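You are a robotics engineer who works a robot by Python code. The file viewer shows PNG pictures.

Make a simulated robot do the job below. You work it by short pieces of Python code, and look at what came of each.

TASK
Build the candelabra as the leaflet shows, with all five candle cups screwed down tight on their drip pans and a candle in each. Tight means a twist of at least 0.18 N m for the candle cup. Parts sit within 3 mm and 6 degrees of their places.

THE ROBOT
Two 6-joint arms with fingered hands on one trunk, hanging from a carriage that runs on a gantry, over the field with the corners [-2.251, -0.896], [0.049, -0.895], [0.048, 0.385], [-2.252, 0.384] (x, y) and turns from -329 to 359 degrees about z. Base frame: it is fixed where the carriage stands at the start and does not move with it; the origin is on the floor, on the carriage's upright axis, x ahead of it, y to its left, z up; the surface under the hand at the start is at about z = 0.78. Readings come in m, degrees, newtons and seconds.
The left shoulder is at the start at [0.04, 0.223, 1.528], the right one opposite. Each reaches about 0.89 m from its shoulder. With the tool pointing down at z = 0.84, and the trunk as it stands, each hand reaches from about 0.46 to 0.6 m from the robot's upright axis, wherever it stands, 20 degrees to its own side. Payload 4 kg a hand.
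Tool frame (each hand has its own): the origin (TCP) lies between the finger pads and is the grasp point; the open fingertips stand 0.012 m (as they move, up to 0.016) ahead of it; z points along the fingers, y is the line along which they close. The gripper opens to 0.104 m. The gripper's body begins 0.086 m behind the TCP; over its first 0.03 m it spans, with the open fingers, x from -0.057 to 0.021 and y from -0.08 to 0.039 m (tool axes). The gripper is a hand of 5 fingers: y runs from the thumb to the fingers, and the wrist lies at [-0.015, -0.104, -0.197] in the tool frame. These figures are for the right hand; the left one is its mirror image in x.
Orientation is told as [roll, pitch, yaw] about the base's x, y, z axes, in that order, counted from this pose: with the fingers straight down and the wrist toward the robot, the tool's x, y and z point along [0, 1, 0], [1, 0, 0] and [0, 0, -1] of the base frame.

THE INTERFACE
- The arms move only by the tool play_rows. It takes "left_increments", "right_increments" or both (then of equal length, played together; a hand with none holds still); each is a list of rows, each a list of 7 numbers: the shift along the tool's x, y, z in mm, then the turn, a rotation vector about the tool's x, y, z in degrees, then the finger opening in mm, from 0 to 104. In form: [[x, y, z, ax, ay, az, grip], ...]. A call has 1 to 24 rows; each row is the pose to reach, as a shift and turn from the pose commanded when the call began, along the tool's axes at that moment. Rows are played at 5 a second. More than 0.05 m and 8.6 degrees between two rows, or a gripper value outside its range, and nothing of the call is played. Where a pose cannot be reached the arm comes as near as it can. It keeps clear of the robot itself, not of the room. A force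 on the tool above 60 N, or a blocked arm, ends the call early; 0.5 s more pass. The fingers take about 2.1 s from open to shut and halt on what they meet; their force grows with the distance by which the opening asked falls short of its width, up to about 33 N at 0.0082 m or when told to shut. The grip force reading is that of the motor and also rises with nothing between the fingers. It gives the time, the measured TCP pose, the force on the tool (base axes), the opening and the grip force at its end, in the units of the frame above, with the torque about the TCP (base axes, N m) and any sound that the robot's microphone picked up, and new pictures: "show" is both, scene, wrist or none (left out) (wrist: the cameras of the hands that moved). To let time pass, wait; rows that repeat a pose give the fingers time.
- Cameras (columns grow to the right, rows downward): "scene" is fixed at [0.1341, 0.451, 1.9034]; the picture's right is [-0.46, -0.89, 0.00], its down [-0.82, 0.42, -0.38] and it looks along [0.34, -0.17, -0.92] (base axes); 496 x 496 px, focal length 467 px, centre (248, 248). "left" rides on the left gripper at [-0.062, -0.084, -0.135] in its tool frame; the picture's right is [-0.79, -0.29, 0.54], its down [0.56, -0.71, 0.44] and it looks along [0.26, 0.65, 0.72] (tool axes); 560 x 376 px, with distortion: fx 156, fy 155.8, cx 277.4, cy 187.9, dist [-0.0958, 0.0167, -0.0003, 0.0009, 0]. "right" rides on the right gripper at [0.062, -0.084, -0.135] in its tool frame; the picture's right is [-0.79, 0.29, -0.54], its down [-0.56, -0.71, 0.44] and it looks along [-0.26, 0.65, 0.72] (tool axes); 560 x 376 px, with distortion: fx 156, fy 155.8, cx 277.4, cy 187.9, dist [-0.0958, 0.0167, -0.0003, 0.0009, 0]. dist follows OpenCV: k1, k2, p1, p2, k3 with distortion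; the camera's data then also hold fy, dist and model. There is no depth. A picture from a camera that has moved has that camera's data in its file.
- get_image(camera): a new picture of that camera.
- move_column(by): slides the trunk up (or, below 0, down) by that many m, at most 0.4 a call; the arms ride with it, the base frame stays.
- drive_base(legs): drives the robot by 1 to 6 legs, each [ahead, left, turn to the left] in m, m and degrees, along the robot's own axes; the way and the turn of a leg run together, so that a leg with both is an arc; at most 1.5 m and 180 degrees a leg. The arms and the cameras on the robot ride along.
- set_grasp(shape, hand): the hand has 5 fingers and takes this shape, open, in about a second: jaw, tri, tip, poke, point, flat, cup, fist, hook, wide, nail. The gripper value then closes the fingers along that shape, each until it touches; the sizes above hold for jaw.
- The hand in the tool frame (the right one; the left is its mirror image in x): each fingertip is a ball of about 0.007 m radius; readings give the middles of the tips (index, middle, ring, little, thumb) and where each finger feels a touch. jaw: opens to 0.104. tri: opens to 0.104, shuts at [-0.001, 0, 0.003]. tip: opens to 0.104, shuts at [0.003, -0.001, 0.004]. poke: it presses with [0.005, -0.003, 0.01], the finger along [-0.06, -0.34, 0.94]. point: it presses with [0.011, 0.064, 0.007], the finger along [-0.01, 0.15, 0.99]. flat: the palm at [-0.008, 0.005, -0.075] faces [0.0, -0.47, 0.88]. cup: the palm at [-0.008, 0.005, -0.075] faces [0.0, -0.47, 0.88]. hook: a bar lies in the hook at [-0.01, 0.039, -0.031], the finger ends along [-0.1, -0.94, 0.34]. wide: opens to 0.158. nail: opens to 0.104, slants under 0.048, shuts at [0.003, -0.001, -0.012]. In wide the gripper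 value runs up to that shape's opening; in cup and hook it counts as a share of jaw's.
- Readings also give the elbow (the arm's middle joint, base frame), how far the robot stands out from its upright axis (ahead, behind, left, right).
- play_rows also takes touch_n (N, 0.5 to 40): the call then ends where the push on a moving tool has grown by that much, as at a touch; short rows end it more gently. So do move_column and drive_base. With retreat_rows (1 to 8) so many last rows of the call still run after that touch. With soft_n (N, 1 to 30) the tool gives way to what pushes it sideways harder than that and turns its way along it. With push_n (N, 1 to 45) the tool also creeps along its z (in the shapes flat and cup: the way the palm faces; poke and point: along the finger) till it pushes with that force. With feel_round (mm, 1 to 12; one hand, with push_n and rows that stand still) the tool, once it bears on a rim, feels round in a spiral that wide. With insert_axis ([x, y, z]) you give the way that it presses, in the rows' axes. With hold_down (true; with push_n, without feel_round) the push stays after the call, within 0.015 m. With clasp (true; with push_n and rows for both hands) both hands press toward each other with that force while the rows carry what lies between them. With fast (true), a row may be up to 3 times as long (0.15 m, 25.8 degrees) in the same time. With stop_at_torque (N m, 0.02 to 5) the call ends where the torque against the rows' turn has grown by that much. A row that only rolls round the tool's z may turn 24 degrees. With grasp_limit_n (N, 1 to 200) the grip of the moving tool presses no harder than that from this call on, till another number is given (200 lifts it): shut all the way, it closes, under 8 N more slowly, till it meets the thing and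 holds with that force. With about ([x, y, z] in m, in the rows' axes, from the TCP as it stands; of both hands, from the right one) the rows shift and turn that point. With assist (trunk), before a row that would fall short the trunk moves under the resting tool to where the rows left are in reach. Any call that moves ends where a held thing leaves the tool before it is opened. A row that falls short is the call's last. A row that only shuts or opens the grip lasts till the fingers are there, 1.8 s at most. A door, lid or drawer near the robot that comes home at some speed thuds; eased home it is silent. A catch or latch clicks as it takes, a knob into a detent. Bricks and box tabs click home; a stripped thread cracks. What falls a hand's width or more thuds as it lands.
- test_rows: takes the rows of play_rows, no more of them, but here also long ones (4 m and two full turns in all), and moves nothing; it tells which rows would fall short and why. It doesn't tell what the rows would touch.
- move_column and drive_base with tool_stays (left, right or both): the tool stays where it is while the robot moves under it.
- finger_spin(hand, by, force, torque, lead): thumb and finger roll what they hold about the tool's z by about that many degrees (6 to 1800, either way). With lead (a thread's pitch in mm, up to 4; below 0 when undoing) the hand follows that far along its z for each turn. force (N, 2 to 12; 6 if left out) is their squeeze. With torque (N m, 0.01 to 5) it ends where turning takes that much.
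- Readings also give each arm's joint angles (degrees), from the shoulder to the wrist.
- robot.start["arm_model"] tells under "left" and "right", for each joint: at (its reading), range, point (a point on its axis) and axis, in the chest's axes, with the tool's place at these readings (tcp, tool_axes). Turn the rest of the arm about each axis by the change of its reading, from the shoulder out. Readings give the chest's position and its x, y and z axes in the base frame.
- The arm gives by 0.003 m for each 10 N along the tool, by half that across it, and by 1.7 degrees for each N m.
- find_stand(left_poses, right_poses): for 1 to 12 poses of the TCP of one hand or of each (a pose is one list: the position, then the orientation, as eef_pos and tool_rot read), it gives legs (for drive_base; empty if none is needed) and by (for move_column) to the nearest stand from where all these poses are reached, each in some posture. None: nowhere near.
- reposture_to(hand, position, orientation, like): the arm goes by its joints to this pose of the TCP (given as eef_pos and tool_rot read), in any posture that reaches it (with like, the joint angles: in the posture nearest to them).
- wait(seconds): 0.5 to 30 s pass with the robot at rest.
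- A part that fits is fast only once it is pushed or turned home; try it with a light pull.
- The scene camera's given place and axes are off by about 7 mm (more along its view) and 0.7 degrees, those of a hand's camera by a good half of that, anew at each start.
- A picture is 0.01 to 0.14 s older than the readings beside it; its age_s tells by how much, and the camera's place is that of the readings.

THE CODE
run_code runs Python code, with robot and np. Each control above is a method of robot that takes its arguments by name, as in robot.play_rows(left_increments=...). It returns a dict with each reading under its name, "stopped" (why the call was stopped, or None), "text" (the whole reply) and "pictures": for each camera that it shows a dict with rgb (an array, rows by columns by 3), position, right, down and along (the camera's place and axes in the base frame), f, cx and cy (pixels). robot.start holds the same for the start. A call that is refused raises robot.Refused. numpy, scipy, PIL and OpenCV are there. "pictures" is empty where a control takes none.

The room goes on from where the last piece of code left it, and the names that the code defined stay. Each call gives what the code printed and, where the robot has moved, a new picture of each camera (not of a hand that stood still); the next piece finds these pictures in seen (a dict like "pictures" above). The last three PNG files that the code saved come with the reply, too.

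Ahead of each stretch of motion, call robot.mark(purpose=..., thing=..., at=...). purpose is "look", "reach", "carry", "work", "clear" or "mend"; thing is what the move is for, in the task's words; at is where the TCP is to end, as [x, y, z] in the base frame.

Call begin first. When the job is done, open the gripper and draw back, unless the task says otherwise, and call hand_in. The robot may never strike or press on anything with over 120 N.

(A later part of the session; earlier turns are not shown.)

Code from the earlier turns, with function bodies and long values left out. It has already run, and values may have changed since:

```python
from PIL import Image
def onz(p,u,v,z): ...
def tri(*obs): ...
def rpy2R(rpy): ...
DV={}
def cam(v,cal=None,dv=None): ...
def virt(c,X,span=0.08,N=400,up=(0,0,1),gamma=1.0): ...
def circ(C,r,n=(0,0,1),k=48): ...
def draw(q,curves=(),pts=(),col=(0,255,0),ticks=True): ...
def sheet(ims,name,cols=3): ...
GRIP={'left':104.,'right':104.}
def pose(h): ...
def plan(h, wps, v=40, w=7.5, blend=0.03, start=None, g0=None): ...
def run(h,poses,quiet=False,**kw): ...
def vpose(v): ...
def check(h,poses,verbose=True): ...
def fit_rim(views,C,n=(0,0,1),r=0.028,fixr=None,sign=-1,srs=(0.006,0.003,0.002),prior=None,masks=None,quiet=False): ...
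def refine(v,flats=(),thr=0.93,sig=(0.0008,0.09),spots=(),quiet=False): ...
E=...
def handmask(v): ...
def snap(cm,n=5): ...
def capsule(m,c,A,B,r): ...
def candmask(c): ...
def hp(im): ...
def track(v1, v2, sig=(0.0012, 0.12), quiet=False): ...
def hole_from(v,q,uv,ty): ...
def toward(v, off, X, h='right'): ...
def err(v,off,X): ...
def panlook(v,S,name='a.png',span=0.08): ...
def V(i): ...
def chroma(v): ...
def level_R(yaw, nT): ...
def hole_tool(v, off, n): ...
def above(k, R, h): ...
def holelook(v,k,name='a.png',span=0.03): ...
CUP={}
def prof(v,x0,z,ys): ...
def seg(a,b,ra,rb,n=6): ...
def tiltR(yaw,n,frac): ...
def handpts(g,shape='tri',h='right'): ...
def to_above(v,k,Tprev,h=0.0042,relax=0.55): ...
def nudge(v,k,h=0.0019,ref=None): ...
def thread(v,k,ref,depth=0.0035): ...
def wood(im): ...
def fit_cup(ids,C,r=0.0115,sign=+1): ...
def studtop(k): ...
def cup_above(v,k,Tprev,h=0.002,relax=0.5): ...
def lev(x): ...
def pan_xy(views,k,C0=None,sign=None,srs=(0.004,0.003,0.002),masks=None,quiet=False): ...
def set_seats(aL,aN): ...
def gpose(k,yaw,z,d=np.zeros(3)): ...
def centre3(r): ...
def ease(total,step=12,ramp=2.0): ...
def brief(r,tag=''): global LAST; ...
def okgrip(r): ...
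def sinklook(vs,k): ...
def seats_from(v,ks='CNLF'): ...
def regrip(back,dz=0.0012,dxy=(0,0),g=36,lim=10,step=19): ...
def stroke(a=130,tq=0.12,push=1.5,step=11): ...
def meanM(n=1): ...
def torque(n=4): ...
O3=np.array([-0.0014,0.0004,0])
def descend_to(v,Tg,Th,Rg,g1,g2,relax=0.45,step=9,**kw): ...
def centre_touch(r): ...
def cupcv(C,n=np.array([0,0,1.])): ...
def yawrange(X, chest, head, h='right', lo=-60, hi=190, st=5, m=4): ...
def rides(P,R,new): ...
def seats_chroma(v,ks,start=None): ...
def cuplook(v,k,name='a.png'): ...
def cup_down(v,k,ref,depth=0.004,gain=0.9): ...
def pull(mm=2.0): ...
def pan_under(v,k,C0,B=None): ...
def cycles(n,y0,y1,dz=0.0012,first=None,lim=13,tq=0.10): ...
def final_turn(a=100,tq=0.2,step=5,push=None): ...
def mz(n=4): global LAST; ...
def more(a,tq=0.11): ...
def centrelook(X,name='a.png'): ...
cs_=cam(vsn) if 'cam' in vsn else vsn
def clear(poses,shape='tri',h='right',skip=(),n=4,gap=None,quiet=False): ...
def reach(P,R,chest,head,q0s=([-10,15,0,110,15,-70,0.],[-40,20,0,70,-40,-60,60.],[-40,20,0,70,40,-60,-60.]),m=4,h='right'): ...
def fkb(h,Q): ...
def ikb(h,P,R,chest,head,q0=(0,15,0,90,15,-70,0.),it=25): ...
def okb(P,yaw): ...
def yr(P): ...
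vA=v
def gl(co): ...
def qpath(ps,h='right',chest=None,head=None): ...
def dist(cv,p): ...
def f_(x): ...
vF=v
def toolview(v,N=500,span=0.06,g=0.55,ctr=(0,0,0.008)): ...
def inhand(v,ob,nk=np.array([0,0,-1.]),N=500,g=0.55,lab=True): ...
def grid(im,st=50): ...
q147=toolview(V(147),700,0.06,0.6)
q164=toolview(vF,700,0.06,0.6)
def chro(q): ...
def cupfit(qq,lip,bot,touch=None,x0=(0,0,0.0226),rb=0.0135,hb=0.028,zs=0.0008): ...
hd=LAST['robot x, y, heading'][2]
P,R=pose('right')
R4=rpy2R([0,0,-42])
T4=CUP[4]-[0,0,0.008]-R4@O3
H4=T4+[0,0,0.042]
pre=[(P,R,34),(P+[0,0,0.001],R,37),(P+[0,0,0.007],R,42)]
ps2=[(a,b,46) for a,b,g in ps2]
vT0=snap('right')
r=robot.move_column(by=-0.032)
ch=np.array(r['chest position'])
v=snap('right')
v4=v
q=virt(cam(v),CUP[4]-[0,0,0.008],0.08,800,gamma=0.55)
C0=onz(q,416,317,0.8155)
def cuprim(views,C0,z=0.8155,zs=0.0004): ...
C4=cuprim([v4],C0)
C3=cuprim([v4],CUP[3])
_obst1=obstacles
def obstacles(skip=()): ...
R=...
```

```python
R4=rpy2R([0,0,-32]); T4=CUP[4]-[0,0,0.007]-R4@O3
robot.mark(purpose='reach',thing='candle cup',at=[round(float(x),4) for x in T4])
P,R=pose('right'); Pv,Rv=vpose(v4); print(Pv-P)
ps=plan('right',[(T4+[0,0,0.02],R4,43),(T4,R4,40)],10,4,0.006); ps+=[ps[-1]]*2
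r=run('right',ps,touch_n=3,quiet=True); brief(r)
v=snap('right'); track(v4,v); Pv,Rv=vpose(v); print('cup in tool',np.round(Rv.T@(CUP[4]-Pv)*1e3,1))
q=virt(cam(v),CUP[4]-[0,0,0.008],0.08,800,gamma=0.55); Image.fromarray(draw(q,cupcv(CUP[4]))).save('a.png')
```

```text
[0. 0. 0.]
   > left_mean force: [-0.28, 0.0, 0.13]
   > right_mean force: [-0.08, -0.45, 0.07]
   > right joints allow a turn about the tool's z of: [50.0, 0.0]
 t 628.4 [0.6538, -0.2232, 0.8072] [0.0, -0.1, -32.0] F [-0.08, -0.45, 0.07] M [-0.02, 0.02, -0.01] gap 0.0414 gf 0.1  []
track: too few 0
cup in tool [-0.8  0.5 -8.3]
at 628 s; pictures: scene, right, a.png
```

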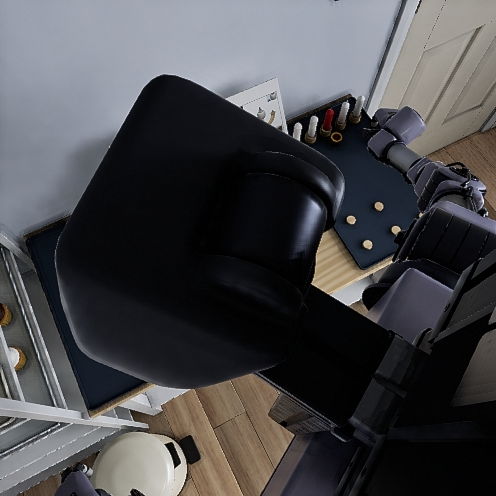

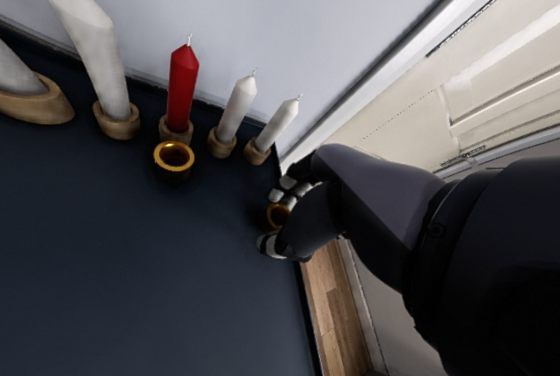

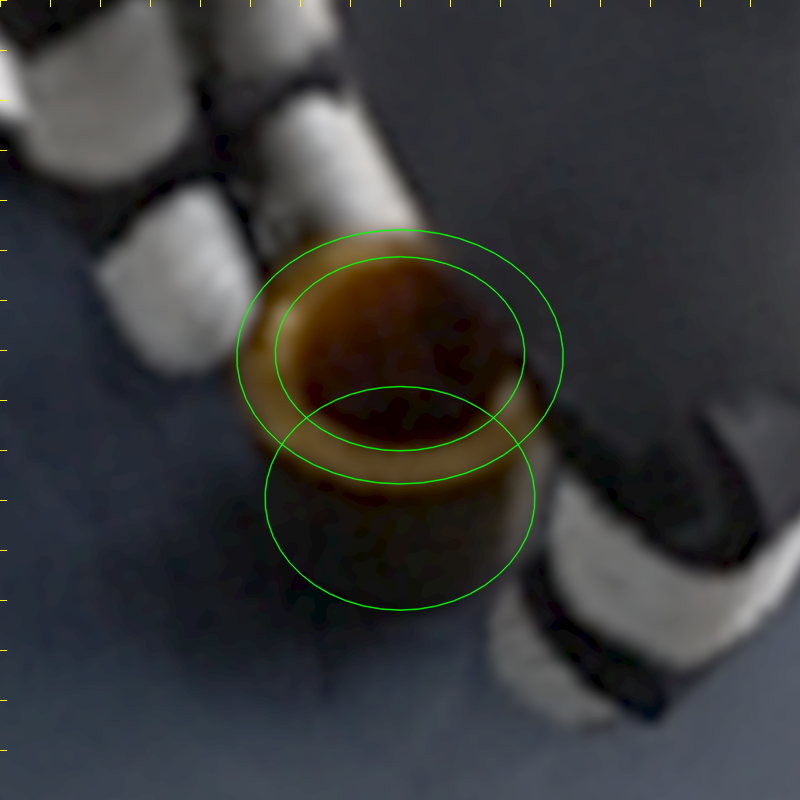

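```python
v4b=v; d=[0.3,0,-0.3]
r=robot.play_rows(right_increments=[[*d,0,0,0,36],[*d,0,0,0,0],[*d,0,0,0,0],[*d,0,0,0,0]],grasp_limit_n=10,show='none'); GRIP['right']=0; brief(r); print(r.get('right_touch'), centre3(r))
del CUP[4]; HELD=seg([-0.001,0,-0.002],[-0.001,0,0.010],0.016,0.016,3)
P,R=pose('right'); oB=np.array([-0.0014,0.0004,0.0226]); RC_=rpy2R([0,0,122]); ThC=studtop('C')+[0,0,0.026]-RC_@oB
ps=plan('right',[(P+[0,0.002,0.03],rpy2R([0,0,-34]),0),(np.array([0.648,-0.13,0.90]),rpy2R([0,0,-35]),0),(np.array([0.635,0.0,0.98]),rpy2R([0,0,-15]),0),(np.array([0.61,0.14,1.025]),rpy2R([0,0,25]),0),(np.array([0.56,0.225,1.035]),rpy2R([0,0,75]),0),(ThC+[0.008,-0.002,0.005],rpy2R([0,0,114]),0),(ThC,RC_,0)],40,8,0.025)
ok_=check('right',ps); clear(ps[2:],gap=22); qpath(ps)
```

```text
t 630.6 [0.6534, -0.2229, 0.8076] [0.0, -0.1, -32.0] F [0.01, 0.22, -0.32] M [0.0, 0.0, 0.01] gap 0.0233 gf 10.2  []
[[0.0047, 0.0136, 0.0039], [-0.0087, 0.014, 0.0023], None, None, [-0.0009, -0.0133, 0.0012]] (array([-0.00282393,  0.000927  ]), np.float64(0.01967656143824073))
check n=26 margin 12 maxdq 34 min|q6| 22 q2 45..91 rack 0.56 err 0.0988 [ -3.  45.   0. 125.  83. -94. -59.]
clear: ['stem 20 @23 [-1, 0, 10]', 'panC 31 @23 [-1, 0, 10]', 'k3 58 @0 [10, 25, -19]', 'cupF 58 @18 [-10, 18, 4]']
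[ 0.653 -0.222  0.823] [  0.  -0. -33.] [-11.  49.   0.  49.  28. -26.  54.] 0.0000
[ 0.652 -0.202  0.85 ] [  0.  -0. -34.] [-20.  53.   0.  62.  23. -32.  69.] 0.0000
[ 0.65  -0.17   0.873] [  0.   0. -35.] [-27.  57.   0.  74.  19. -37.  80.] 0.0000
[ 0.648 -0.137  0.895] [  0.   0. -34.] [-33.  61.   0.  83.  17. -42.  89.] 0.0000
[ 0.645 -0.104  0.916] [  0.   0. -31.] [-39.  67.   0.  91.  16. -44.  97.] 0.0000
[ 0.642 -0.07   0.937] [  0.   0. -26.] [-46.  75.   0.  98.  15. -42. 104.] 0.0063
[ 0.639 -0.036  0.958] [  0.   0. -21.] [-49.  78.   0. 105.  15. -43. 104.] 0.0444
[ 0.635 -0.003  0.977] [  0.   0. -15.] [-51.  84.   0. 111.  16. -41. 104.] 0.0662
[0.63  0.026 0.988] [ 0.  0. -8.] [-54.  89.   0. 115.  15. -38. 104.] 0.0712
[0.625 0.054 0.997] [0. 0. 0.] [-39.  73.   0. 121.  29. -46.  70.] 0.0988
[0.62  0.081 1.006] [0. 0. 8.] [-41.  77.   0. 122.  27. -43.  70.] 0.0879
[0.616 0.109 1.015] [ 0.  0. 16.] [-45.  86.   0. 124.  27. -33.  70.] 0.0941
[0.61  0.135 1.023] [ 0.  0. 24.] [-46.  89.   0. 124.  25. -31.  70.] 0.0625
[0.603 0.152 1.026] [ 0.  0. 32.] [-32.  73.   0. 128.  44. -42.  35.] 0.0724
[0.595 0.166 1.028] [ 0.  0. 40.] [-36.  79.   0. 127.  43. -35.  35.] 0.0573
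[0.587 0.179 1.03 ] [ 0.  0. 48.] [-42.  91.   0. 127.  44. -22.  35.] 0.0572
[0.579 0.193 1.031] [ 0.  0. 56.] [-33.  81.   0. 128.  57. -33.  15.] 0.0491
[0.571 0.206 1.033] [ 0.  0. 64.] [-31.  81.   0. 127.  59. -34.   8.] 0.0019
[0.563 0.219 1.034] [ 0.  0. 72.] [-21.  70.   0. 127.  68. -48. -10.] 0.0000
[0.552 0.228 1.034] [ 0.  0. 80.] [-17.  66.   0. 127.  73. -55. -21.] 0.0000
[0.539 0.234 1.032] [ 0.  0. 88.] [-14.  63.   0. 127.  77. -61. -30.] 0.0000
[0.526 0.24  1.03 ] [ 0.  0. 96.] [-12.  59.   0. 127.  80. -68. -38.] 0.0000
[0.513 0.246 1.027] [  0.   0. 104.] [ -9.  55.   0. 127.  82. -76. -45.] 0.0000
[0.5   0.251 1.025] [  0.   0. 111.] [ -7.  50.   0. 127.  82. -84. -51.] 0.0000
[0.491 0.254 1.022] [  0.   0. 119.] [ -4.  46.   0. 126.  83. -91. -57.] 0.0000
[0.488 0.255 1.02 ] [  0.   0. 122.] [ -3.  45.   0. 125.  83. -94. -59.] 0.0000
at 631 s; pictures: scene, right
```

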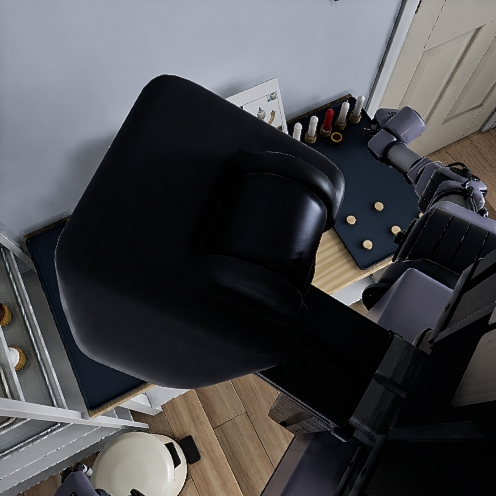

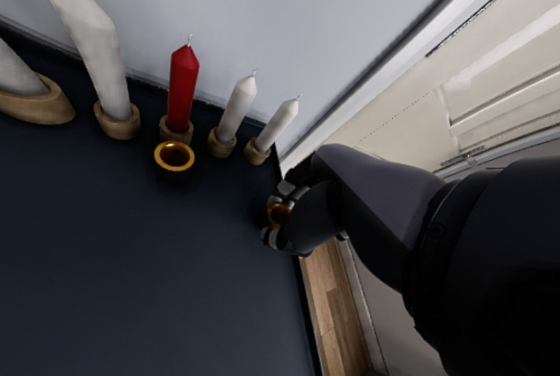

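```python
robot.mark(purpose='carry',thing='candle cup',at=[round(float(x),4) for x in studtop('C')-RC_@oB])
r=robot.move_column(by=0.08); brief(r); ch=np.array(r['chest position']); print(ch,r.get('right_touch'))
vT1=snap('right')
P,R=pose('right')
ps=plan('right',[(np.array([0.645,-0.13,0.93]),rpy2R([0,0,-32]),0),(np.array([0.625,0.0,0.985]),rpy2R([0,0,-12]),0),(np.array([0.595,0.14,1.022]),rpy2R([0,0,28]),0),(np.array([0.55,0.225,1.032]),rpy2R([0,0,75]),0),(ThC+[0.008,-0.002,0.005],rpy2R([0,0,114]),0),(ThC,RC_,0)],40,8,0.025)
ok_=check('right',ps); clear(ps,gap=22); qpath(ps)
```

```text
t 632.2 [0.6539, -0.2225, 0.8875] [-0.1, 0.1, -32.1] F [-0.4, 0.1, -0.8] M [0.0, 0.03, 0.03] gap 0.0224 gf 10.1  []
[0.0432 0.3436 1.4791] [[0.0044, 0.0134, 0.0037], [-0.0093, 0.0133, 0.0035], None, None, [-0.0007, -0.0149, 0.0031]]
check n=25 margin 18 maxdq 13 min|q6| 26 q2 32..56 rack 0.56 err 0.0000 [ -5.  32.   0. 116.  70. -97. -71.]
clear: ['stem 20 @24 [-1, 0, 10]', 'panC 31 @24 [-1, 0, 10]', 'cupF 59 @18 [-10, 18, 4]', 'k4 62 @0 [9, 20, -4]']
[ 0.653 -0.209  0.894] [ -0.   0. -32.] [-11.  48.   0.  50.  25. -26.  55.] 0.0000
[ 0.649 -0.176  0.909] [ -0.   0. -32.] [-18.  49.   0.  63.  18. -32.  68.] 0.0000
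[ 0.646 -0.141  0.925] [ -0.   0. -32.] [-23.  51.   0.  73.  14. -38.  76.] 0.0000
[ 0.641 -0.106  0.94 ] [  0.   0. -28.] [-27.  52.   0.  81.  12. -41.  79.] 0.0000
[ 0.636 -0.071  0.955] [  0.   0. -23.] [-30.  54.   0.  89.  11. -43.  79.] 0.0000
[ 0.63  -0.035  0.97 ] [  0.   0. -17.] [-32.  55.   0.  95.  10. -44.  78.] 0.0000
[ 0.625 -0.002  0.984] [  0.   0. -12.] [-33.  56.   0. 101.  10. -46.  75.] 0.0000
[0.619 0.027 0.992] [ 0.  0. -4.] [-34.  56.   0. 105.  11. -45.  70.] 0.0000
[0.613 0.054 0.999] [0. 0. 3.] [-34.  56.   0. 108.  13. -44.  62.] 0.0000
[0.608 0.081 1.006] [ 0.  0. 11.] [-33.  55.   0. 111.  16. -43.  53.] 0.0000
[0.602 0.108 1.014] [ 0.  0. 19.] [-31.  53.   0. 114.  20. -44.  43.] 0.0000
[0.596 0.134 1.02 ] [ 0.  0. 27.] [-29.  52.   0. 116.  26. -46.  32.] 0.0000
[0.589 0.152 1.023] [ 0.  0. 34.] [-27.  51.   0. 118.  31. -46.  22.] 0.0000
[0.581 0.166 1.025] [ 0.  0. 42.] [-26.  52.   0. 118.  38. -46.  12.] 0.0000
[0.574 0.18  1.027] [ 0.  0. 50.] [-25.  51.   0. 119.  44. -48.   2.] 0.0000
[0.567 0.194 1.028] [ 0.  0. 58.] [-22.  50.   0. 120.  50. -51.  -8.] 0.0000
[0.559 0.208 1.03 ] [ 0.  0. 65.] [-20.  49.   0. 120.  56. -55. -18.] 0.0000
[0.552 0.221 1.031] [ 0.  0. 73.] [-17.  47.   0. 120.  60. -60. -27.] 0.0000
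[0.542 0.229 1.031] [ 0.  0. 81.] [-15.  45.   0. 119.  64. -65. -35.] 0.0000
[0.531 0.235 1.029] [ 0.  0. 89.] [-13.  44.   0. 119.  67. -70. -43.] 0.0000
[0.52  0.24  1.028] [ 0.  0. 96.] [-11.  42.   0. 118.  70. -75. -50.] 0.0000
[0.51  0.246 1.026] [  0.   0. 104.] [ -9.  40.   0. 118.  71. -82. -56.] 0.0000
[0.499 0.251 1.025] [  0.   0. 112.] [ -7.  37.   0. 117.  71. -88. -63.] 0.0000
[0.491 0.254 1.021] [  0.   0. 119.] [ -6.  34.   0. 116.  71. -94. -69.] 0.0000
[0.488 0.255 1.02 ] [  0.   0. 122.] [ -5.  32.   0. 116.  70. -97. -71.] 0.0000
at 632 s; pictures: scene, right, left
```

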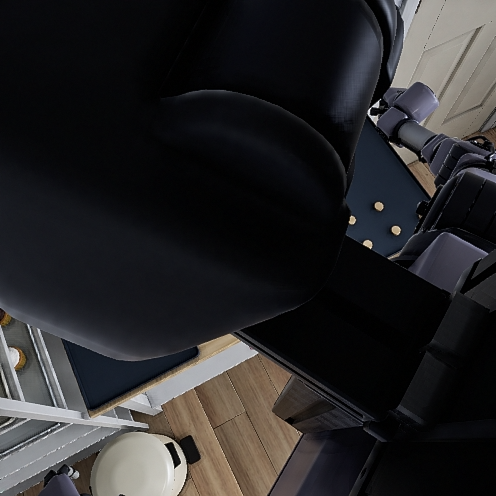

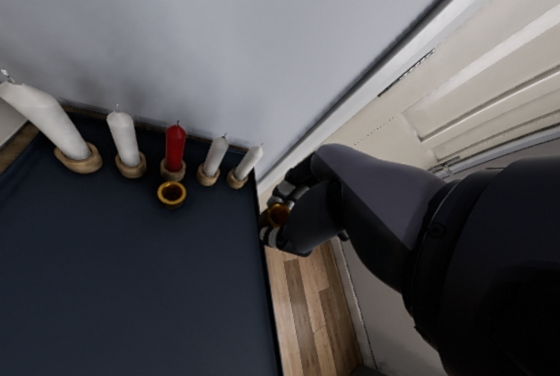

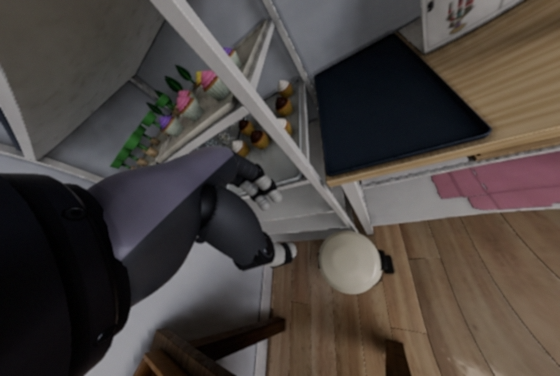

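```python
c1=dict(cs_); c2=dict(cs_); c2['position']=np.array(cs_['position'])-[0,0,0.0304]
for a,b_ in (((160,75),(150,5)),((55,255),(10,220)),((195,389),(170,381))):
    X,res=tri((c1,*a),(c2,*b_)); print('head pt at chest 1.402',np.round(X,3),res)
E['N'][:2]=2*E['C'][:2]-E['F'][:2]; print(E['N'], yawrange(E['N']+[0,0,0.03],ch,hd),yawrange(E['C']+[0,0,0.03],ch,hd))
RN=rpy2R([0,0,128]); ThN=studtop('N')+[0,0,0.026]-RN@oB
psN=plan('right',[(np.array([0.64,-0.13,0.925]),rpy2R([0,0,-32]),0),(np.array([0.61,0.0,0.975]),rpy2R([0,0,-12]),0),(np.array([0.56,0.125,1.005]),rpy2R([0,0,24]),0),(np.array([0.48,0.19,1.015]),rpy2R([0,0,70]),0),(ThN+[0.01,-0.003,0.006],rpy2R([0,0,118]),0),(ThN,RN,0)],40,8,0.025)
ok_=check('right',psN); clear(psN,gap=22); qpath(psN)
```

```text
head pt at chest 1.402 [0.252 0.428 1.764] [array([ 2.8, -0.3]), array([-3.4,  0.2])]
head pt at chest 1.402 [0.206 0.491 1.752] [array([-1.7,  1.8]), array([ 2.1, -2.2])]
head pt at chest 1.402 [0.137 0.465 1.798] [array([-1.5,  4.5]), array([ 2.1, -6.2])]
[0.396  0.2231 0.9366] (14, 149) (-1, 139)
check n=26 margin 16 maxdq 13 min|q6| 26 q2 37..58 rack 0.59 err 0.0000 [-22.  37.   0. 127.  70. -89. -76.]
clear: ['armN 22 @25 [-1, 0, 10]', 'panN 31 @25 [-1, 0, 10]', 'panC 35 @19 [-1, 0, 10]', 'stem 43 @19 [-10, 18, 4]']
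[ 0.652 -0.209  0.893] [ -0.   0. -32.] [-11.  48.   0.  50.  25. -26.  55.] 0.0000
[ 0.647 -0.176  0.906] [ -0.   0. -32.] [-18.  49.   0.  62.  18. -32.  68.] 0.0000
[ 0.641 -0.141  0.921] [ -0.   0. -32.] [-23.  50.   0.  73.  13. -37.  77.] 0.0000
[ 0.634 -0.106  0.934] [  0.   0. -28.] [-28.  52.   0.  81.  11. -40.  80.] 0.0000
[ 0.626 -0.071  0.948] [  0.   0. -23.] [-31.  53.   0.  89.   9. -42.  81.] 0.0000
[ 0.618 -0.036  0.961] [  0.   0. -18.] [-34.  54.   0.  95.   8. -43.  80.] 0.0000
[ 0.61  -0.003  0.973] [  0.   0. -12.] [-35.  54.   0. 101.   7. -45.  77.] 0.0000
[0.6   0.026 0.981] [ 0.  0. -5.] [-37.  55.   0. 105.   7. -44.  73.] 0.0000
[0.589 0.052 0.988] [0. 0. 3.] [-38.  55.   0. 109.   8. -42.  66.] 0.0000
[0.578 0.079 0.994] [ 0.  0. 11.] [-38.  54.   0. 112.  10. -41.  59.] 0.0000
[0.568 0.105 1.   ] [ 0.  0. 18.] [-37.  52.   0. 116.  13. -42.  49.] 0.0000
[0.556 0.127 1.005] [ 0.  0. 26.] [-37.  52.   0. 119.  17. -41.  40.] 0.0000
[0.543 0.139 1.007] [ 0.  0. 34.] [-39.  53.   0. 120.  22. -39.  32.] 0.0000
[0.53  0.149 1.009] [ 0.  0. 41.] [-40.  55.   0. 122.  26. -37.  24.] 0.0000
[0.517 0.16  1.01 ] [ 0.  0. 49.] [-41.  56.   0. 124.  32. -36.  15.] 0.0000
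[0.503 0.171 1.012] [ 0.  0. 57.] [-41.  57.   0. 125.  39. -36.   5.] 0.0000
[0.49  0.182 1.014] [ 0.  0. 64.] [-40.  58.   0. 127.  46. -38.  -5.] 0.0000
[0.477 0.191 1.014] [ 0.  0. 72.] [-39.  58.   0. 128.  52. -40. -16.] 0.0000
[0.465 0.196 1.012] [ 0.  0. 80.] [-37.  57.   0. 128.  59. -43. -27.] 0.0000
[0.453 0.2   1.01 ] [ 0.  0. 87.] [-36.  56.   0. 128.  65. -48. -36.] 0.0000
[0.441 0.205 1.008] [ 0.  0. 95.] [-33.  54.   0. 128.  68. -54. -45.] 0.0000
[0.429 0.21  1.006] [  0.   0. 103.] [-31.  51.   0. 128.  71. -61. -53.] 0.0000
[0.417 0.214 1.004] [  0.   0. 110.] [-28.  47.   0. 128.  72. -69. -60.] 0.0000
[0.406 0.218 1.001] [  0.   0. 118.] [-26.  43.   0. 128.  71. -78. -67.] 0.0000
[0.398 0.221 0.997] [  0.   0. 125.] [-23.  38.   0. 127.  70. -86. -73.] 0.0000
[0.395 0.222 0.996] [  0.   0. 128.] [-22.  37.   0. 127.  70. -89. -76.] 0.0000
at 632 s; pictures: none, as the robot has not moved
```

```python
robot.mark(purpose='carry',thing='candle cup',at=[round(float(x),4) for x in studtop('N')-RN@oB])
r=run('right',psN+[psN[-1]]*2,quiet=True); brief(r); print(r.get('right_touch'),r['right_fingertips'],centre3(r))
v=snap('right'); refine(v,flats=('st1','st2')); vN=v; Na=pan_xy([v],'N',masks=[handmask(v)]); print(seats_chroma(v,'CN'))
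qN=toolview(v,700,0.06,0.6)
q=virt(cam(v),E['N']+[0,0,0.0075],0.08,700,gamma=0.7); im=draw(q,[circ(Na,0.028)],[np.r_[Na[:2],E['N'][2]+0.0105]])
sheet([grid(qN[0]['rgb']),im,grid(chro(qN[0])),inhand(v,oB,N=700,g=0.6)[0]],'a.png',2)
```

```text
> left_mean force: [0.2, -0.1, 0.22]
   > right_mean force: [0.04, -0.38, -0.95]
   > right_touch: [[0.0052, 0.0119, 0.0041], [-0.0093, 0.0137, 0.0024], -, -, [-0.0016, -0.0141, 0.0028]]
   > right joints allow a turn about the tool's z of: [110.0, -20.0]
 t 638.2 [0.3949, 0.2239, 0.9945] [0.0, -0.1, 128.2] F [0.04, -0.38, -0.95] M [0.02, 0.01, -0.02] gap 0.0225 gf 10.4  []
[[0.0052, 0.0119, 0.0041], [-0.0093, 0.0137, 0.0024], None, None, [-0.0016, -0.0141, 0.0028]] [[0.0073, 0.0176, 0.0048], [-0.0097, 0.0183, 0.0046], [-0.0274, -0.0052, -0.0655], [-0.0438, -0.0069, -0.0708], [0.0003, -0.0191, 0.0038]] (array([-0.00192504,  0.00034197]), np.float64(0.01956887681343993))
refined 4 [ 1.  -0.1  0.2] [-0.01 -0.06 -0.02] rms 0.14
C [0.3973 0.2257 0.9441] tilt 0.0 to az -1 r 0.0285 [28] med 0.38
C [0.4874 0.2552 0.9719] tilt 0.0 to az -30 r 0.0280 [19] med 0.27
C [0.3986 0.2271 0.944 ] tilt 0.0 to az 139 r 0.0280 [23] med 0.42
{'C': array([0.48737889, 0.25518071, 0.97192392]), 'N': array([0.3986249 , 0.22712218, 0.94401989])}
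at 638 s; pictures: scene, right, a.png
```

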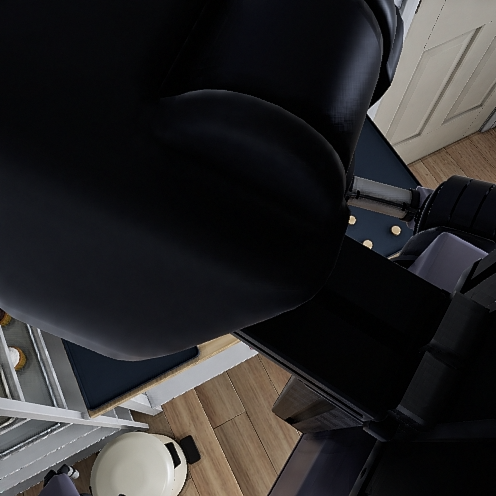

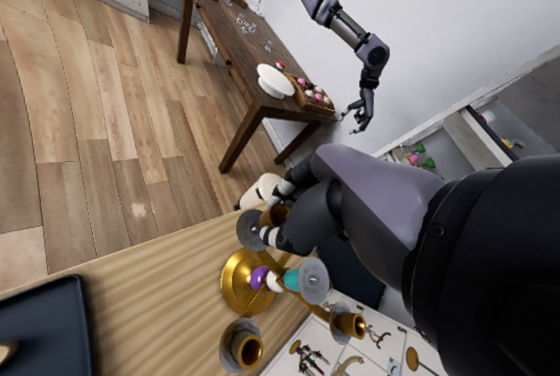

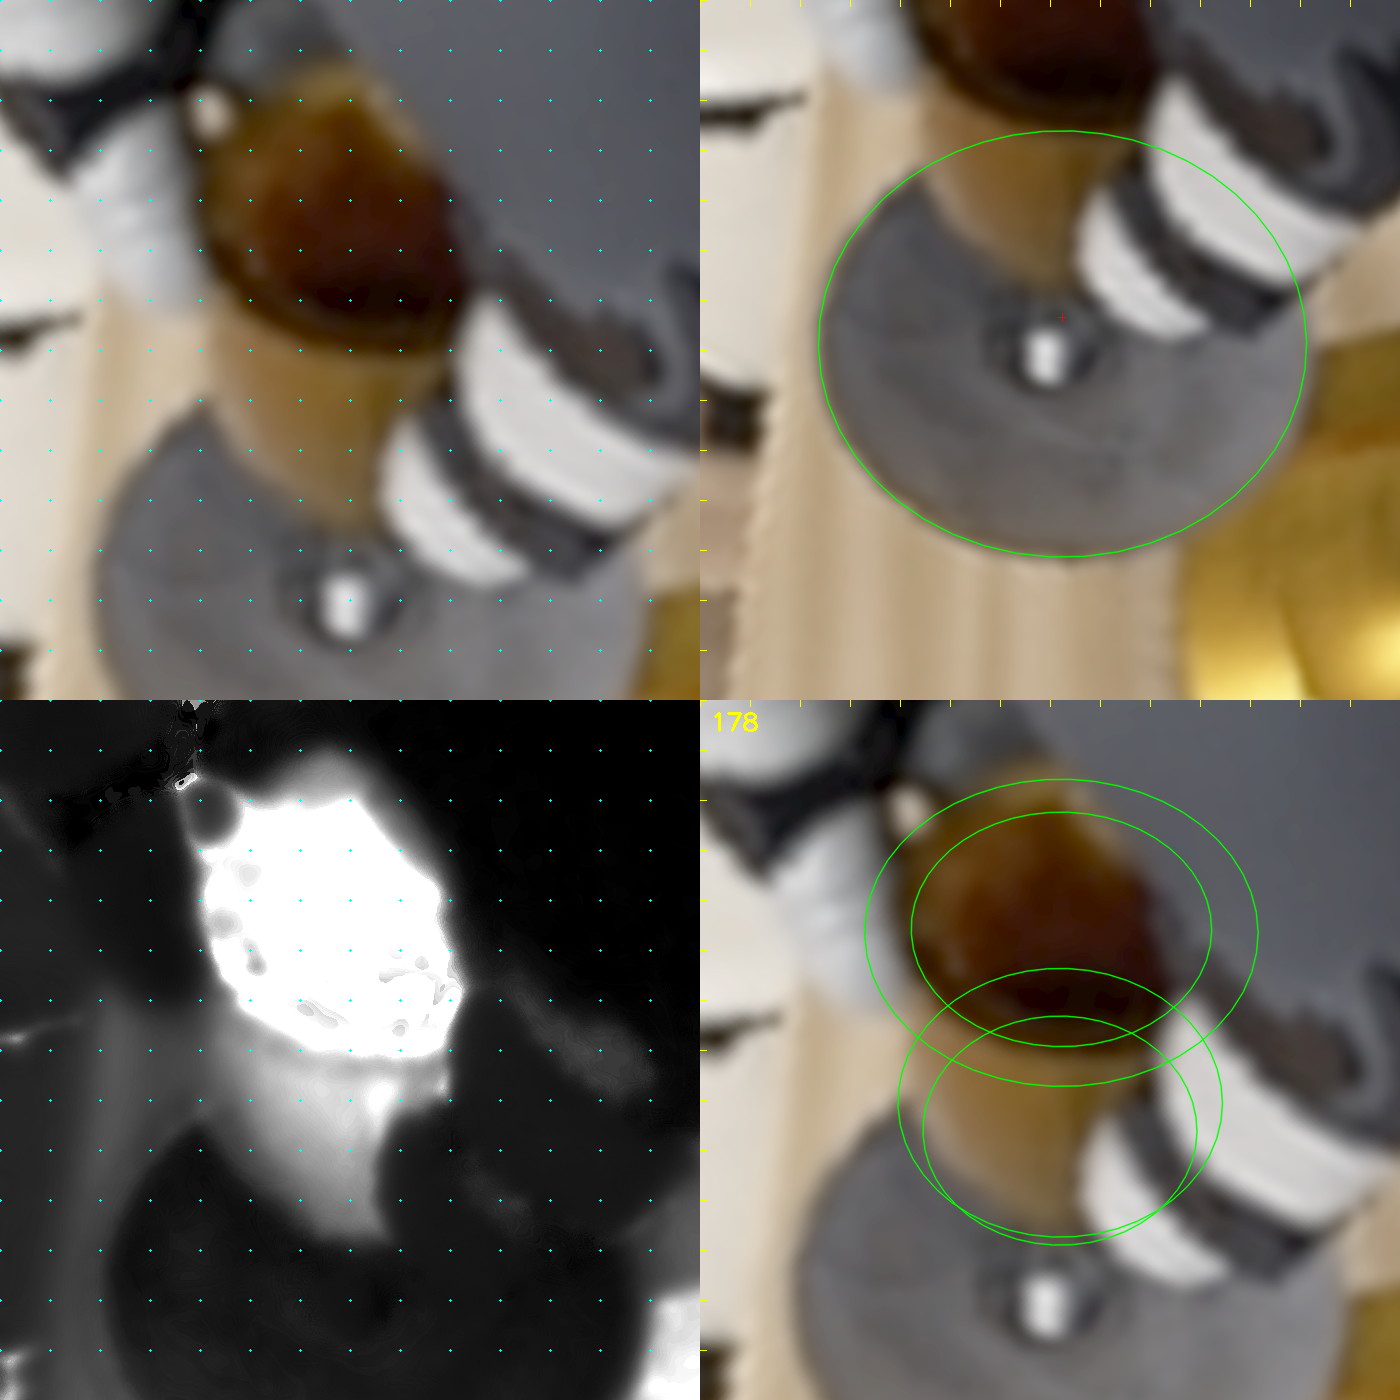

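```python
lipN=[(197,190),(205,240),(240,305),(300,344),(370,358),(420,355),(330,60)]; botN=[(215,412),(250,466),(300,510),(350,534),(375,539)]
for rb,hb in ((0.0135,0.028),(0.012,0.0303)):
    cupfit(qN,lipN,botN,rb=rb,hb=hb); cupfit(qN,lipN,botN,np.array([-0.0024,0.0004]),rb=rb,hb=hb,zs=0.002)
print('stud by blob',onz(qN[0],349,606,E['N'][2]+0.0032), 'F check',onz(q164[0],339,628,E['F'][2]+0.0032),'L check',onz(q147[0],333,637,E['L'][2]+0.0032))
```

```text
[-2.5  0.5 21.7] tilt [ 3.6 -0. ] [-0.5 -1.2  0.8  1.  -0.2 -1.1  2.5  1.6 -1.7 -0.8  1.4  2.2 -1.2  1.3
 -0. ]
[-2.1 -0.  20.5] tilt [3.6 0.2] [-0.7 -1.2  0.8  1.1 -0.1 -1.1  1.7  1.4 -1.8 -0.9  1.4  2.1 -1.1  1.2
  0.1 -1.  -1. ]
[-1.7  1.3 21.7] tilt [5.2 1.3] [-0.8 -1.1  1.1  1.2 -0.1 -1.3  2.1  2.5 -2.  -1.3  1.4  2.6 -1.1  1.8
  0.5]
[-1.2  0.5 20.2] tilt [5.  1.5] [-1.  -1.1  1.2  1.3 -0.3 -1.5  1.3  2.5 -2.  -1.4  1.3  2.4 -1.2  1.8
  0.5 -0.4 -0.6]
stud by blob [0.39581199 0.22449716 0.9398    ] F check [0.57921954 0.2905843  0.9387    ] L check [0.45303416 0.34857567 0.8909    ]
at 638 s; pictures: none, as the robot has not moved
```

```python
oB=np.array([-0.0025,0.0007,0.0214]); E['N'][:2]=[0.3968,0.2252]
robot.mark(purpose='carry',thing='candle cup',at=[round(float(x),4) for x in studtop('N')-RN@oB])
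w=cup_above(vN,'N',ThN,h=0.0035)
```

```text
t 639.8 stopped None base [0.0438, 0.3466, 29.0] chest [0.0433, 0.3436, 1.4791]
  right [0.395, 0.222, 0.9722] [0.0, 0.0, 128.0] F [0.0, 0.4, 0.6] M [0.01, 0.0, -0.02] gap 0.0225 gf 10.0 q [-22.0, 32.3, 0.0, 122.6, 66.5, -90.1, -80.1]
   > left_mean force: [-0.32, 0.17, -0.07]
   > right_mean force: [-0.1, 0.15, 0.42]
   > right_touch: [[0.005, 0.0123, 0.0047], [-0.0085, 0.0135, 0.004], -, -, [-0.0011, -0.0145, 0.0035]]
   > right joints allow a turn about the tool's z of: [110.0, -20.0]
track 1457 7658 [ 0.1  0.9 -1.2] [-0.01  0.08  0.08] +- [0.24 0.3  0.25] cost/n 0.105
error mm [-0.22 -0.25 -0.97]
at 640 s; pictures: scene, right, a.png
```

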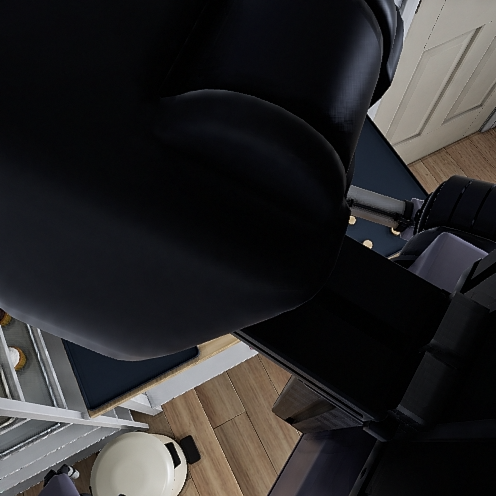

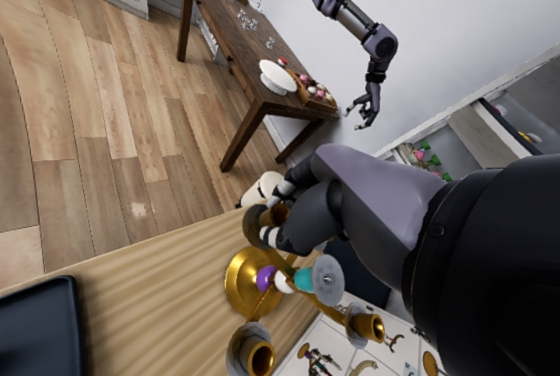

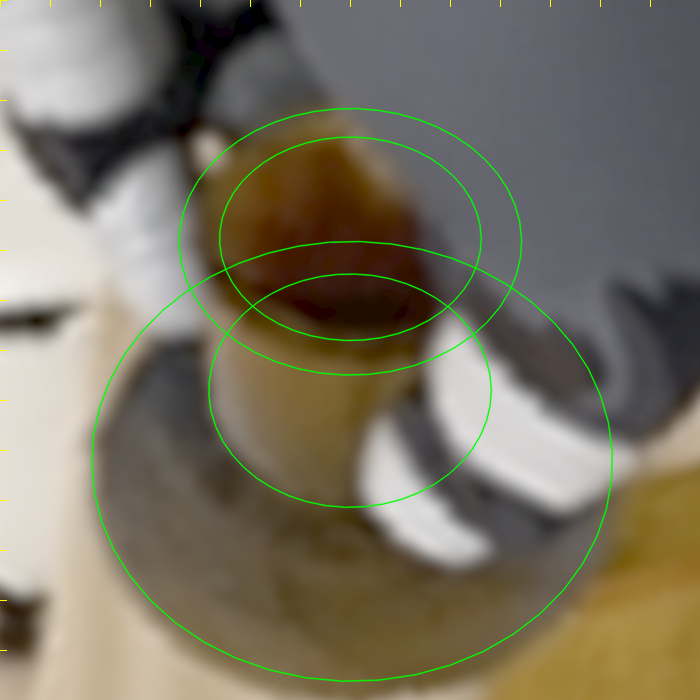

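```python
print(DV[vN['id']]*1e3, DV[w['id']]*1e3)
for x_ in (vN,w):
    for sg in (None,):
        fit_rim([x_],np.r_[0.3968,0.2245,0.9451],fixr=0.028,sign=sg,srs=(0.004,0.003,0.002),masks=[handmask(x_)],prior=lambda x:lev(x))
        fit_rim([x_],np.r_[0.4886,0.2563,0.968],fixr=0.028,sign=sg,srs=(0.004,0.003,0.002),masks=[handmask(x_)],prior=lambda x:lev(x))
for nm_,x_ in (('vA',vA),('vF',vF)):
    print(nm_); fit_rim([x_],np.r_[0.3968,0.2225,0.9451],fixr=0.028,sign=None,srs=(0.004,0.003,0.002),prior=lambda x:lev(x))
ims=[]
for x_ in (vN,w):
    ims+=[draw(virt(cam(x_),E['N']+[0,0,0.0075],0.08,500,gamma=0.7),[circ(E['N']+[0,0,0.0075],0.028)]),draw(virt(cam(x_),E['C']+[0,0,0.0075],0.08,500,gamma=0.7),[circ(E['C']+[0,0,0.0075],0.028)],[studtop('C')]),draw(virt(cam(x_),E['F']+[0,0,0.02],0.08,500,gamma=0.7),[circ(E['F']+[0,0,0.0075],0.028)]+cupcv(E['F']+[0,0,0.0368]))]
sheet(ims,'a.png',3)
```

```text
[ 0.99722468 -0.09082145  0.23086883 -0.24198745 -1.05363694 -0.30782251] [ 0.06894771  0.86110344 -1.16466302 -0.10542959  1.32750545  1.42735955]
C [0.3974 0.2237 0.9476] tilt 0.0 to az 23 r 0.0280 [27] med 0.37
C [0.4883 0.2566 0.9689] tilt 0.0 to az 117 r 0.0280 [32] med 0.32
C [0.397  0.2208 0.9478] tilt 0.0 to az 9 r 0.0280 [19] med 0.44
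C [0.4882 0.2565 0.9689] tilt 0.0 to az 136 r 0.0280 [35] med 0.54
vA
C [0.3981 0.2223 0.9441] tilt 0.0 to az 177 r 0.0280 [40] med 0.18
vF
C [0.3923 0.2242 0.9384] tilt 0.0 to az 13 r 0.0280 [38] med 0.49
at 640 s; pictures: a.png
```

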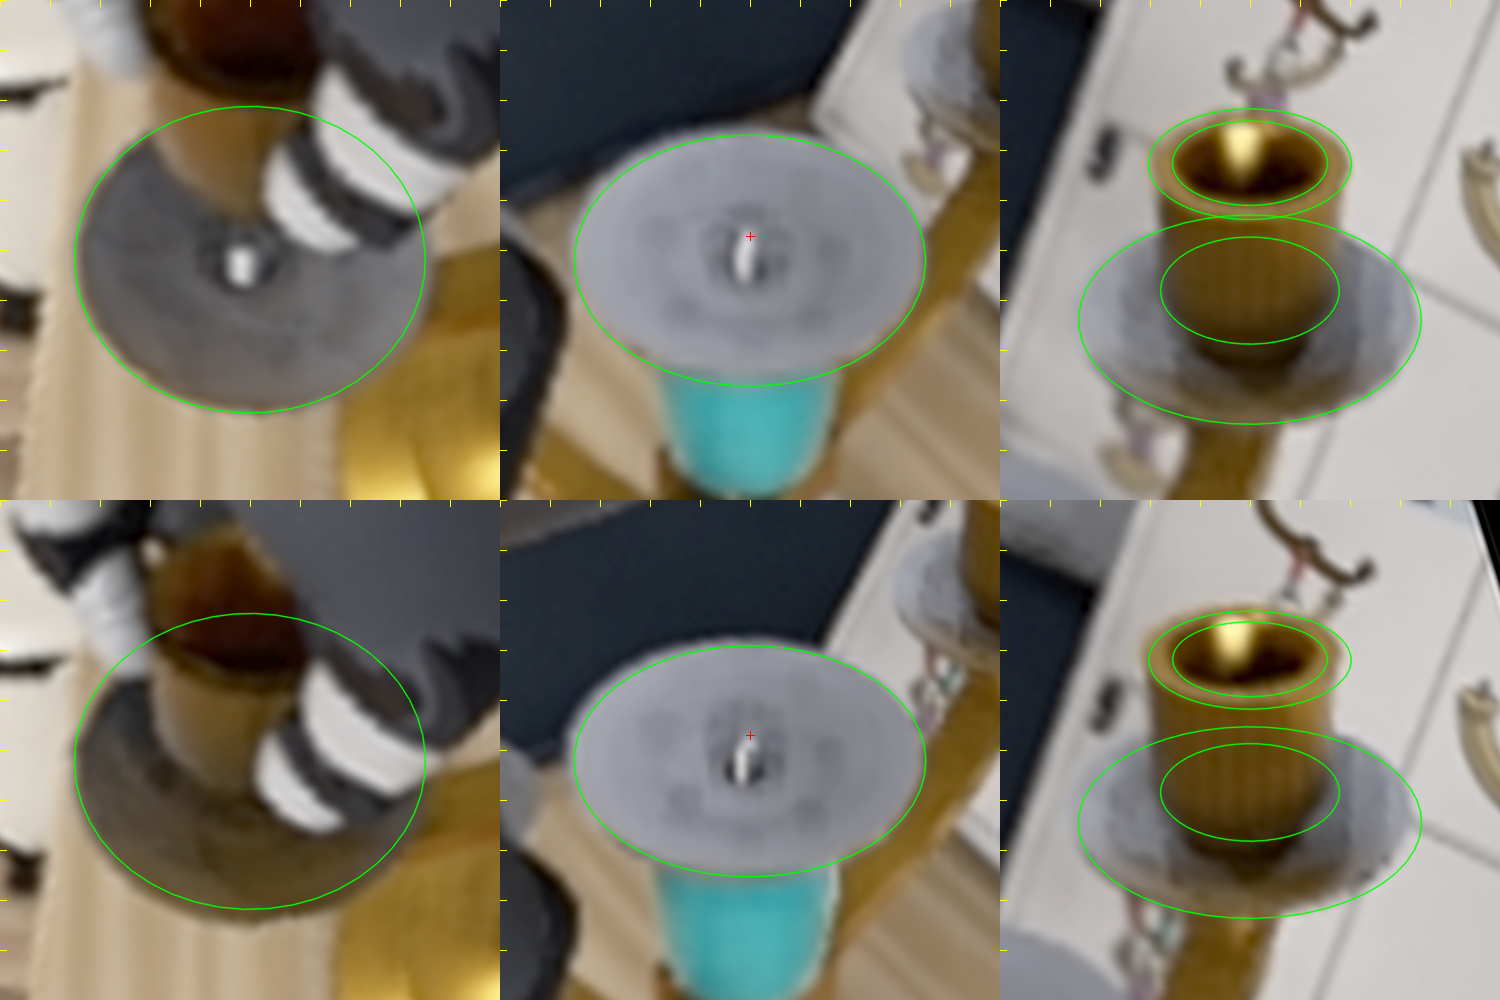

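```python
robot.mark(purpose='mend',thing='candle cup',at=[0.395,0.2195,0.976])
P,R=pose('right')
ps=[(P+[0,0,0.002],R,0),(P+[0,0,0.004],R,0),(P+[0.0002,-0.0015,0.0045],R,0),(P+[0.0003,-0.003,0.0045],R,0),(P+[0.0003,-0.003,0.0045],R,0),(P+[0.0003,-0.003,0.0045],R,0)]
r=run('right',ps,quiet=True); brief(r)
w2=snap('right'); track(vN,w2); Pv,Rv=vpose(w2); print('cup bottom',np.round(Pv+Rv@oB,4))
for z in (0.9476,0.9465,None):
    fit_rim([w2],np.r_[0.397,0.222,0.9476],fixr=0.028,sign=None,srs=(0.004,0.003,0.002),masks=[handmask(w2)],prior=lambda x:lev(x)+([(x[2]-z)/0.0002] if z else []))
fit_rim([w2],np.r_[0.4886,0.2563,0.968],fixr=0.028,sign=None,srs=(0.004,0.003,0.002),masks=[handmask(w2)],prior=lambda x:lev(x))
E['N'][:]=[0.397,0.222,0.9400]; cuplook(w2,'N')
Image.fromarray(draw(virt(cam(w2),E['F']+[0,0,0.02],0.08,500,gamma=0.7),[circ(E['F']+[0,0,0.0075],0.028)]+cupcv(E['F']+[0,0,0.0368]))).save('b.png')
```

```text
> left_mean force: [-0.08, -0.05, -0.03]
   > right_mean force: [-0.23, -0.06, -1.07]
   > right_touch: [[0.0048, 0.0123, 0.0046], [-0.0085, 0.0139, 0.0033], -, -, [-0.0011, -0.0132, 0.0035]]
   > right joints allow a turn about the tool's z of: [110.0, -20.0]
 t 641.1 [0.3935, 0.2198, 0.9757] [0.0, -0.1, 128.0] F [-0.23, -0.06, -1.07] M [0.0, 0.01, 0.01] gap 0.022 gf 10.1  []
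track 1627 7710 [ 1.2  1.1 -0.2] [-0.04  0.01  0.03] +- [0.24 0.3  0.25] cost/n 0.089
cup bottom [0.3962 0.223  0.9541]
C [0.3981 0.2215 0.9521] tilt 0.0 to az -43 r 0.0280 [18] med 0.4
C [0.3981 0.2215 0.9522] tilt 0.0 to az -45 r 0.0280 [18] med 0.39
C [0.3982 0.2213 0.9525] tilt 0.0 to az -59 r 0.0280 [18] med 0.31
C [0.4901 0.258  0.9682] tilt 0.0 to az 15 r 0.0280 [32] med 0.48
at 641 s; pictures: scene, right, a.png, b.png
```

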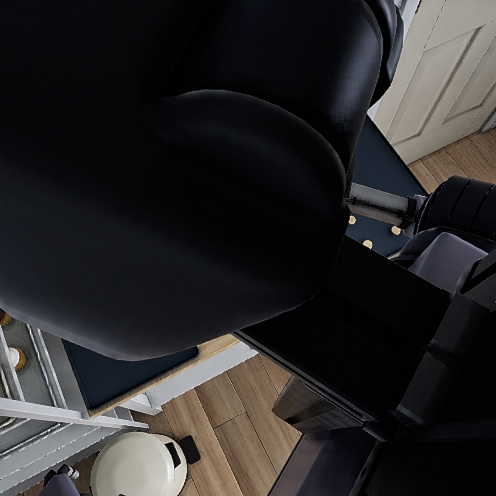

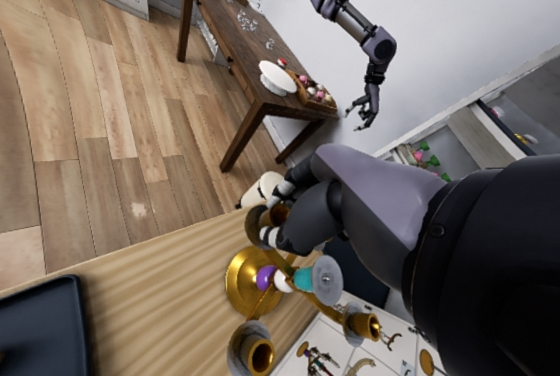

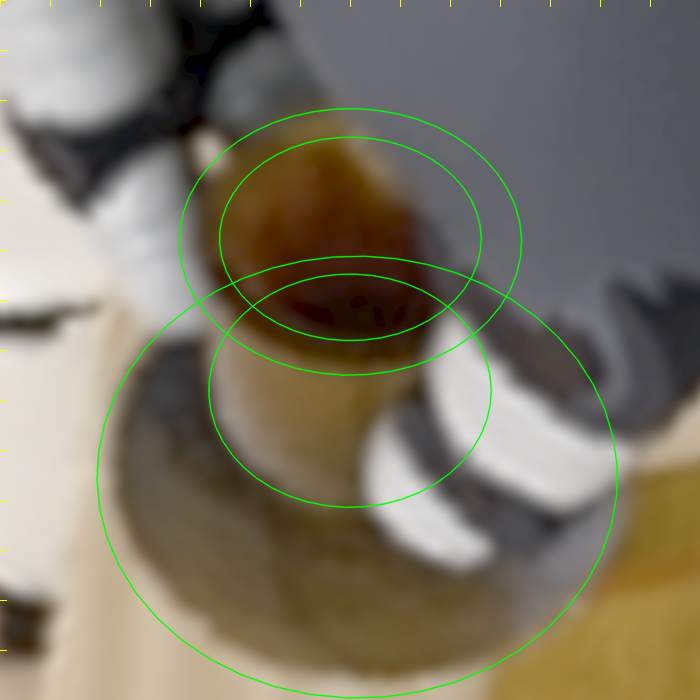

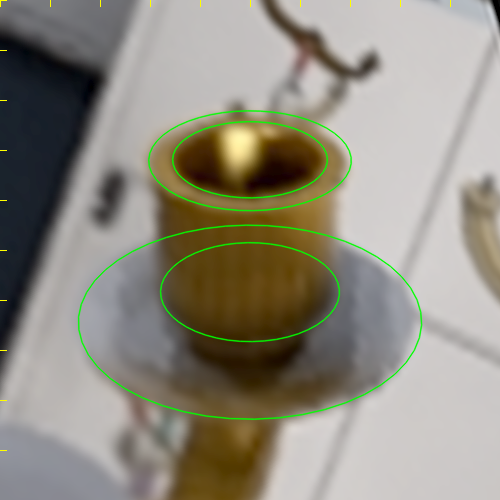

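```python
robot.mark(purpose='carry',thing='candle cup',at=[0.395,0.22,0.968])
P,R=pose('right'); T=P+[0.0007,0.0,0]
ps=[(T+[0,0,z],R,0) for z in [-0.0005]+list(np.arange(-0.0012,-0.0081,-0.0007))]; ps+=[ps[-1]]*2
r=run('right',ps,touch_n=2.8,quiet=True); brief(r)
w3=snap('right'); track(vN,w3); Pv,Rv=vpose(w3); print('cup bottom',np.round(Pv+Rv@oB,4))
E['N'][:]=[0.397,0.223,0.9366]
for i in range(165,172): print(i,np.round(vpose(V(i))[0],4))
sheet([grid(toolview(x_,700,0.075,0.6,ctr=(-0.0025,0,0.016))[0]['rgb']) for x_ in (V(167),w3)],'a.png',2)
```

```text
> left_mean force: [-0.19, 0.32, -0.08]
   > right_mean force: [-1.9, -0.95, 0.34]
   > right_touch: [[0.0049, 0.0122, 0.0041], [-0.0092, 0.0144, 0.0035], -, -, [-0.0007, -0.014, 0.0026]]
   > right joints allow a turn about the tool's z of: [120.0, -20.0]
   > stopped in row 13 (right hand): the force on the tool changed by as much as was asked; the commanded pose now lies on the row's line, as far along as the tool got
 t 644.3 [0.3948, 0.2192, 0.969] [0.0, -0.1, 128.0] F [-1.9, -0.95, 0.34] M [-0.01, -0.01, 0.0] gap 0.022 gf 10.2 stopped in row 13 (right hand): the force on the tool changed by as much as was asked; the []
track 1519 7545 [ 0.   1.5 -0.2] [-0.03  0.05  0.08] +- [0.24 0.3  0.25] cost/n 0.108
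cup bottom [0.3963 0.2228 0.9474]
165 [0.5807 0.2911 0.9953]
166 [0.5778 0.292  0.9697]
167 [0.5776 0.2927 0.9658]
168 [0.5838 0.293  0.9645]
169 [0.5825 0.2932 0.9675]
170 [0.5819 0.2935 0.9698]
171 [0.5806 0.2926 0.9646]
at 644 s; pictures: scene, right, a.png
```

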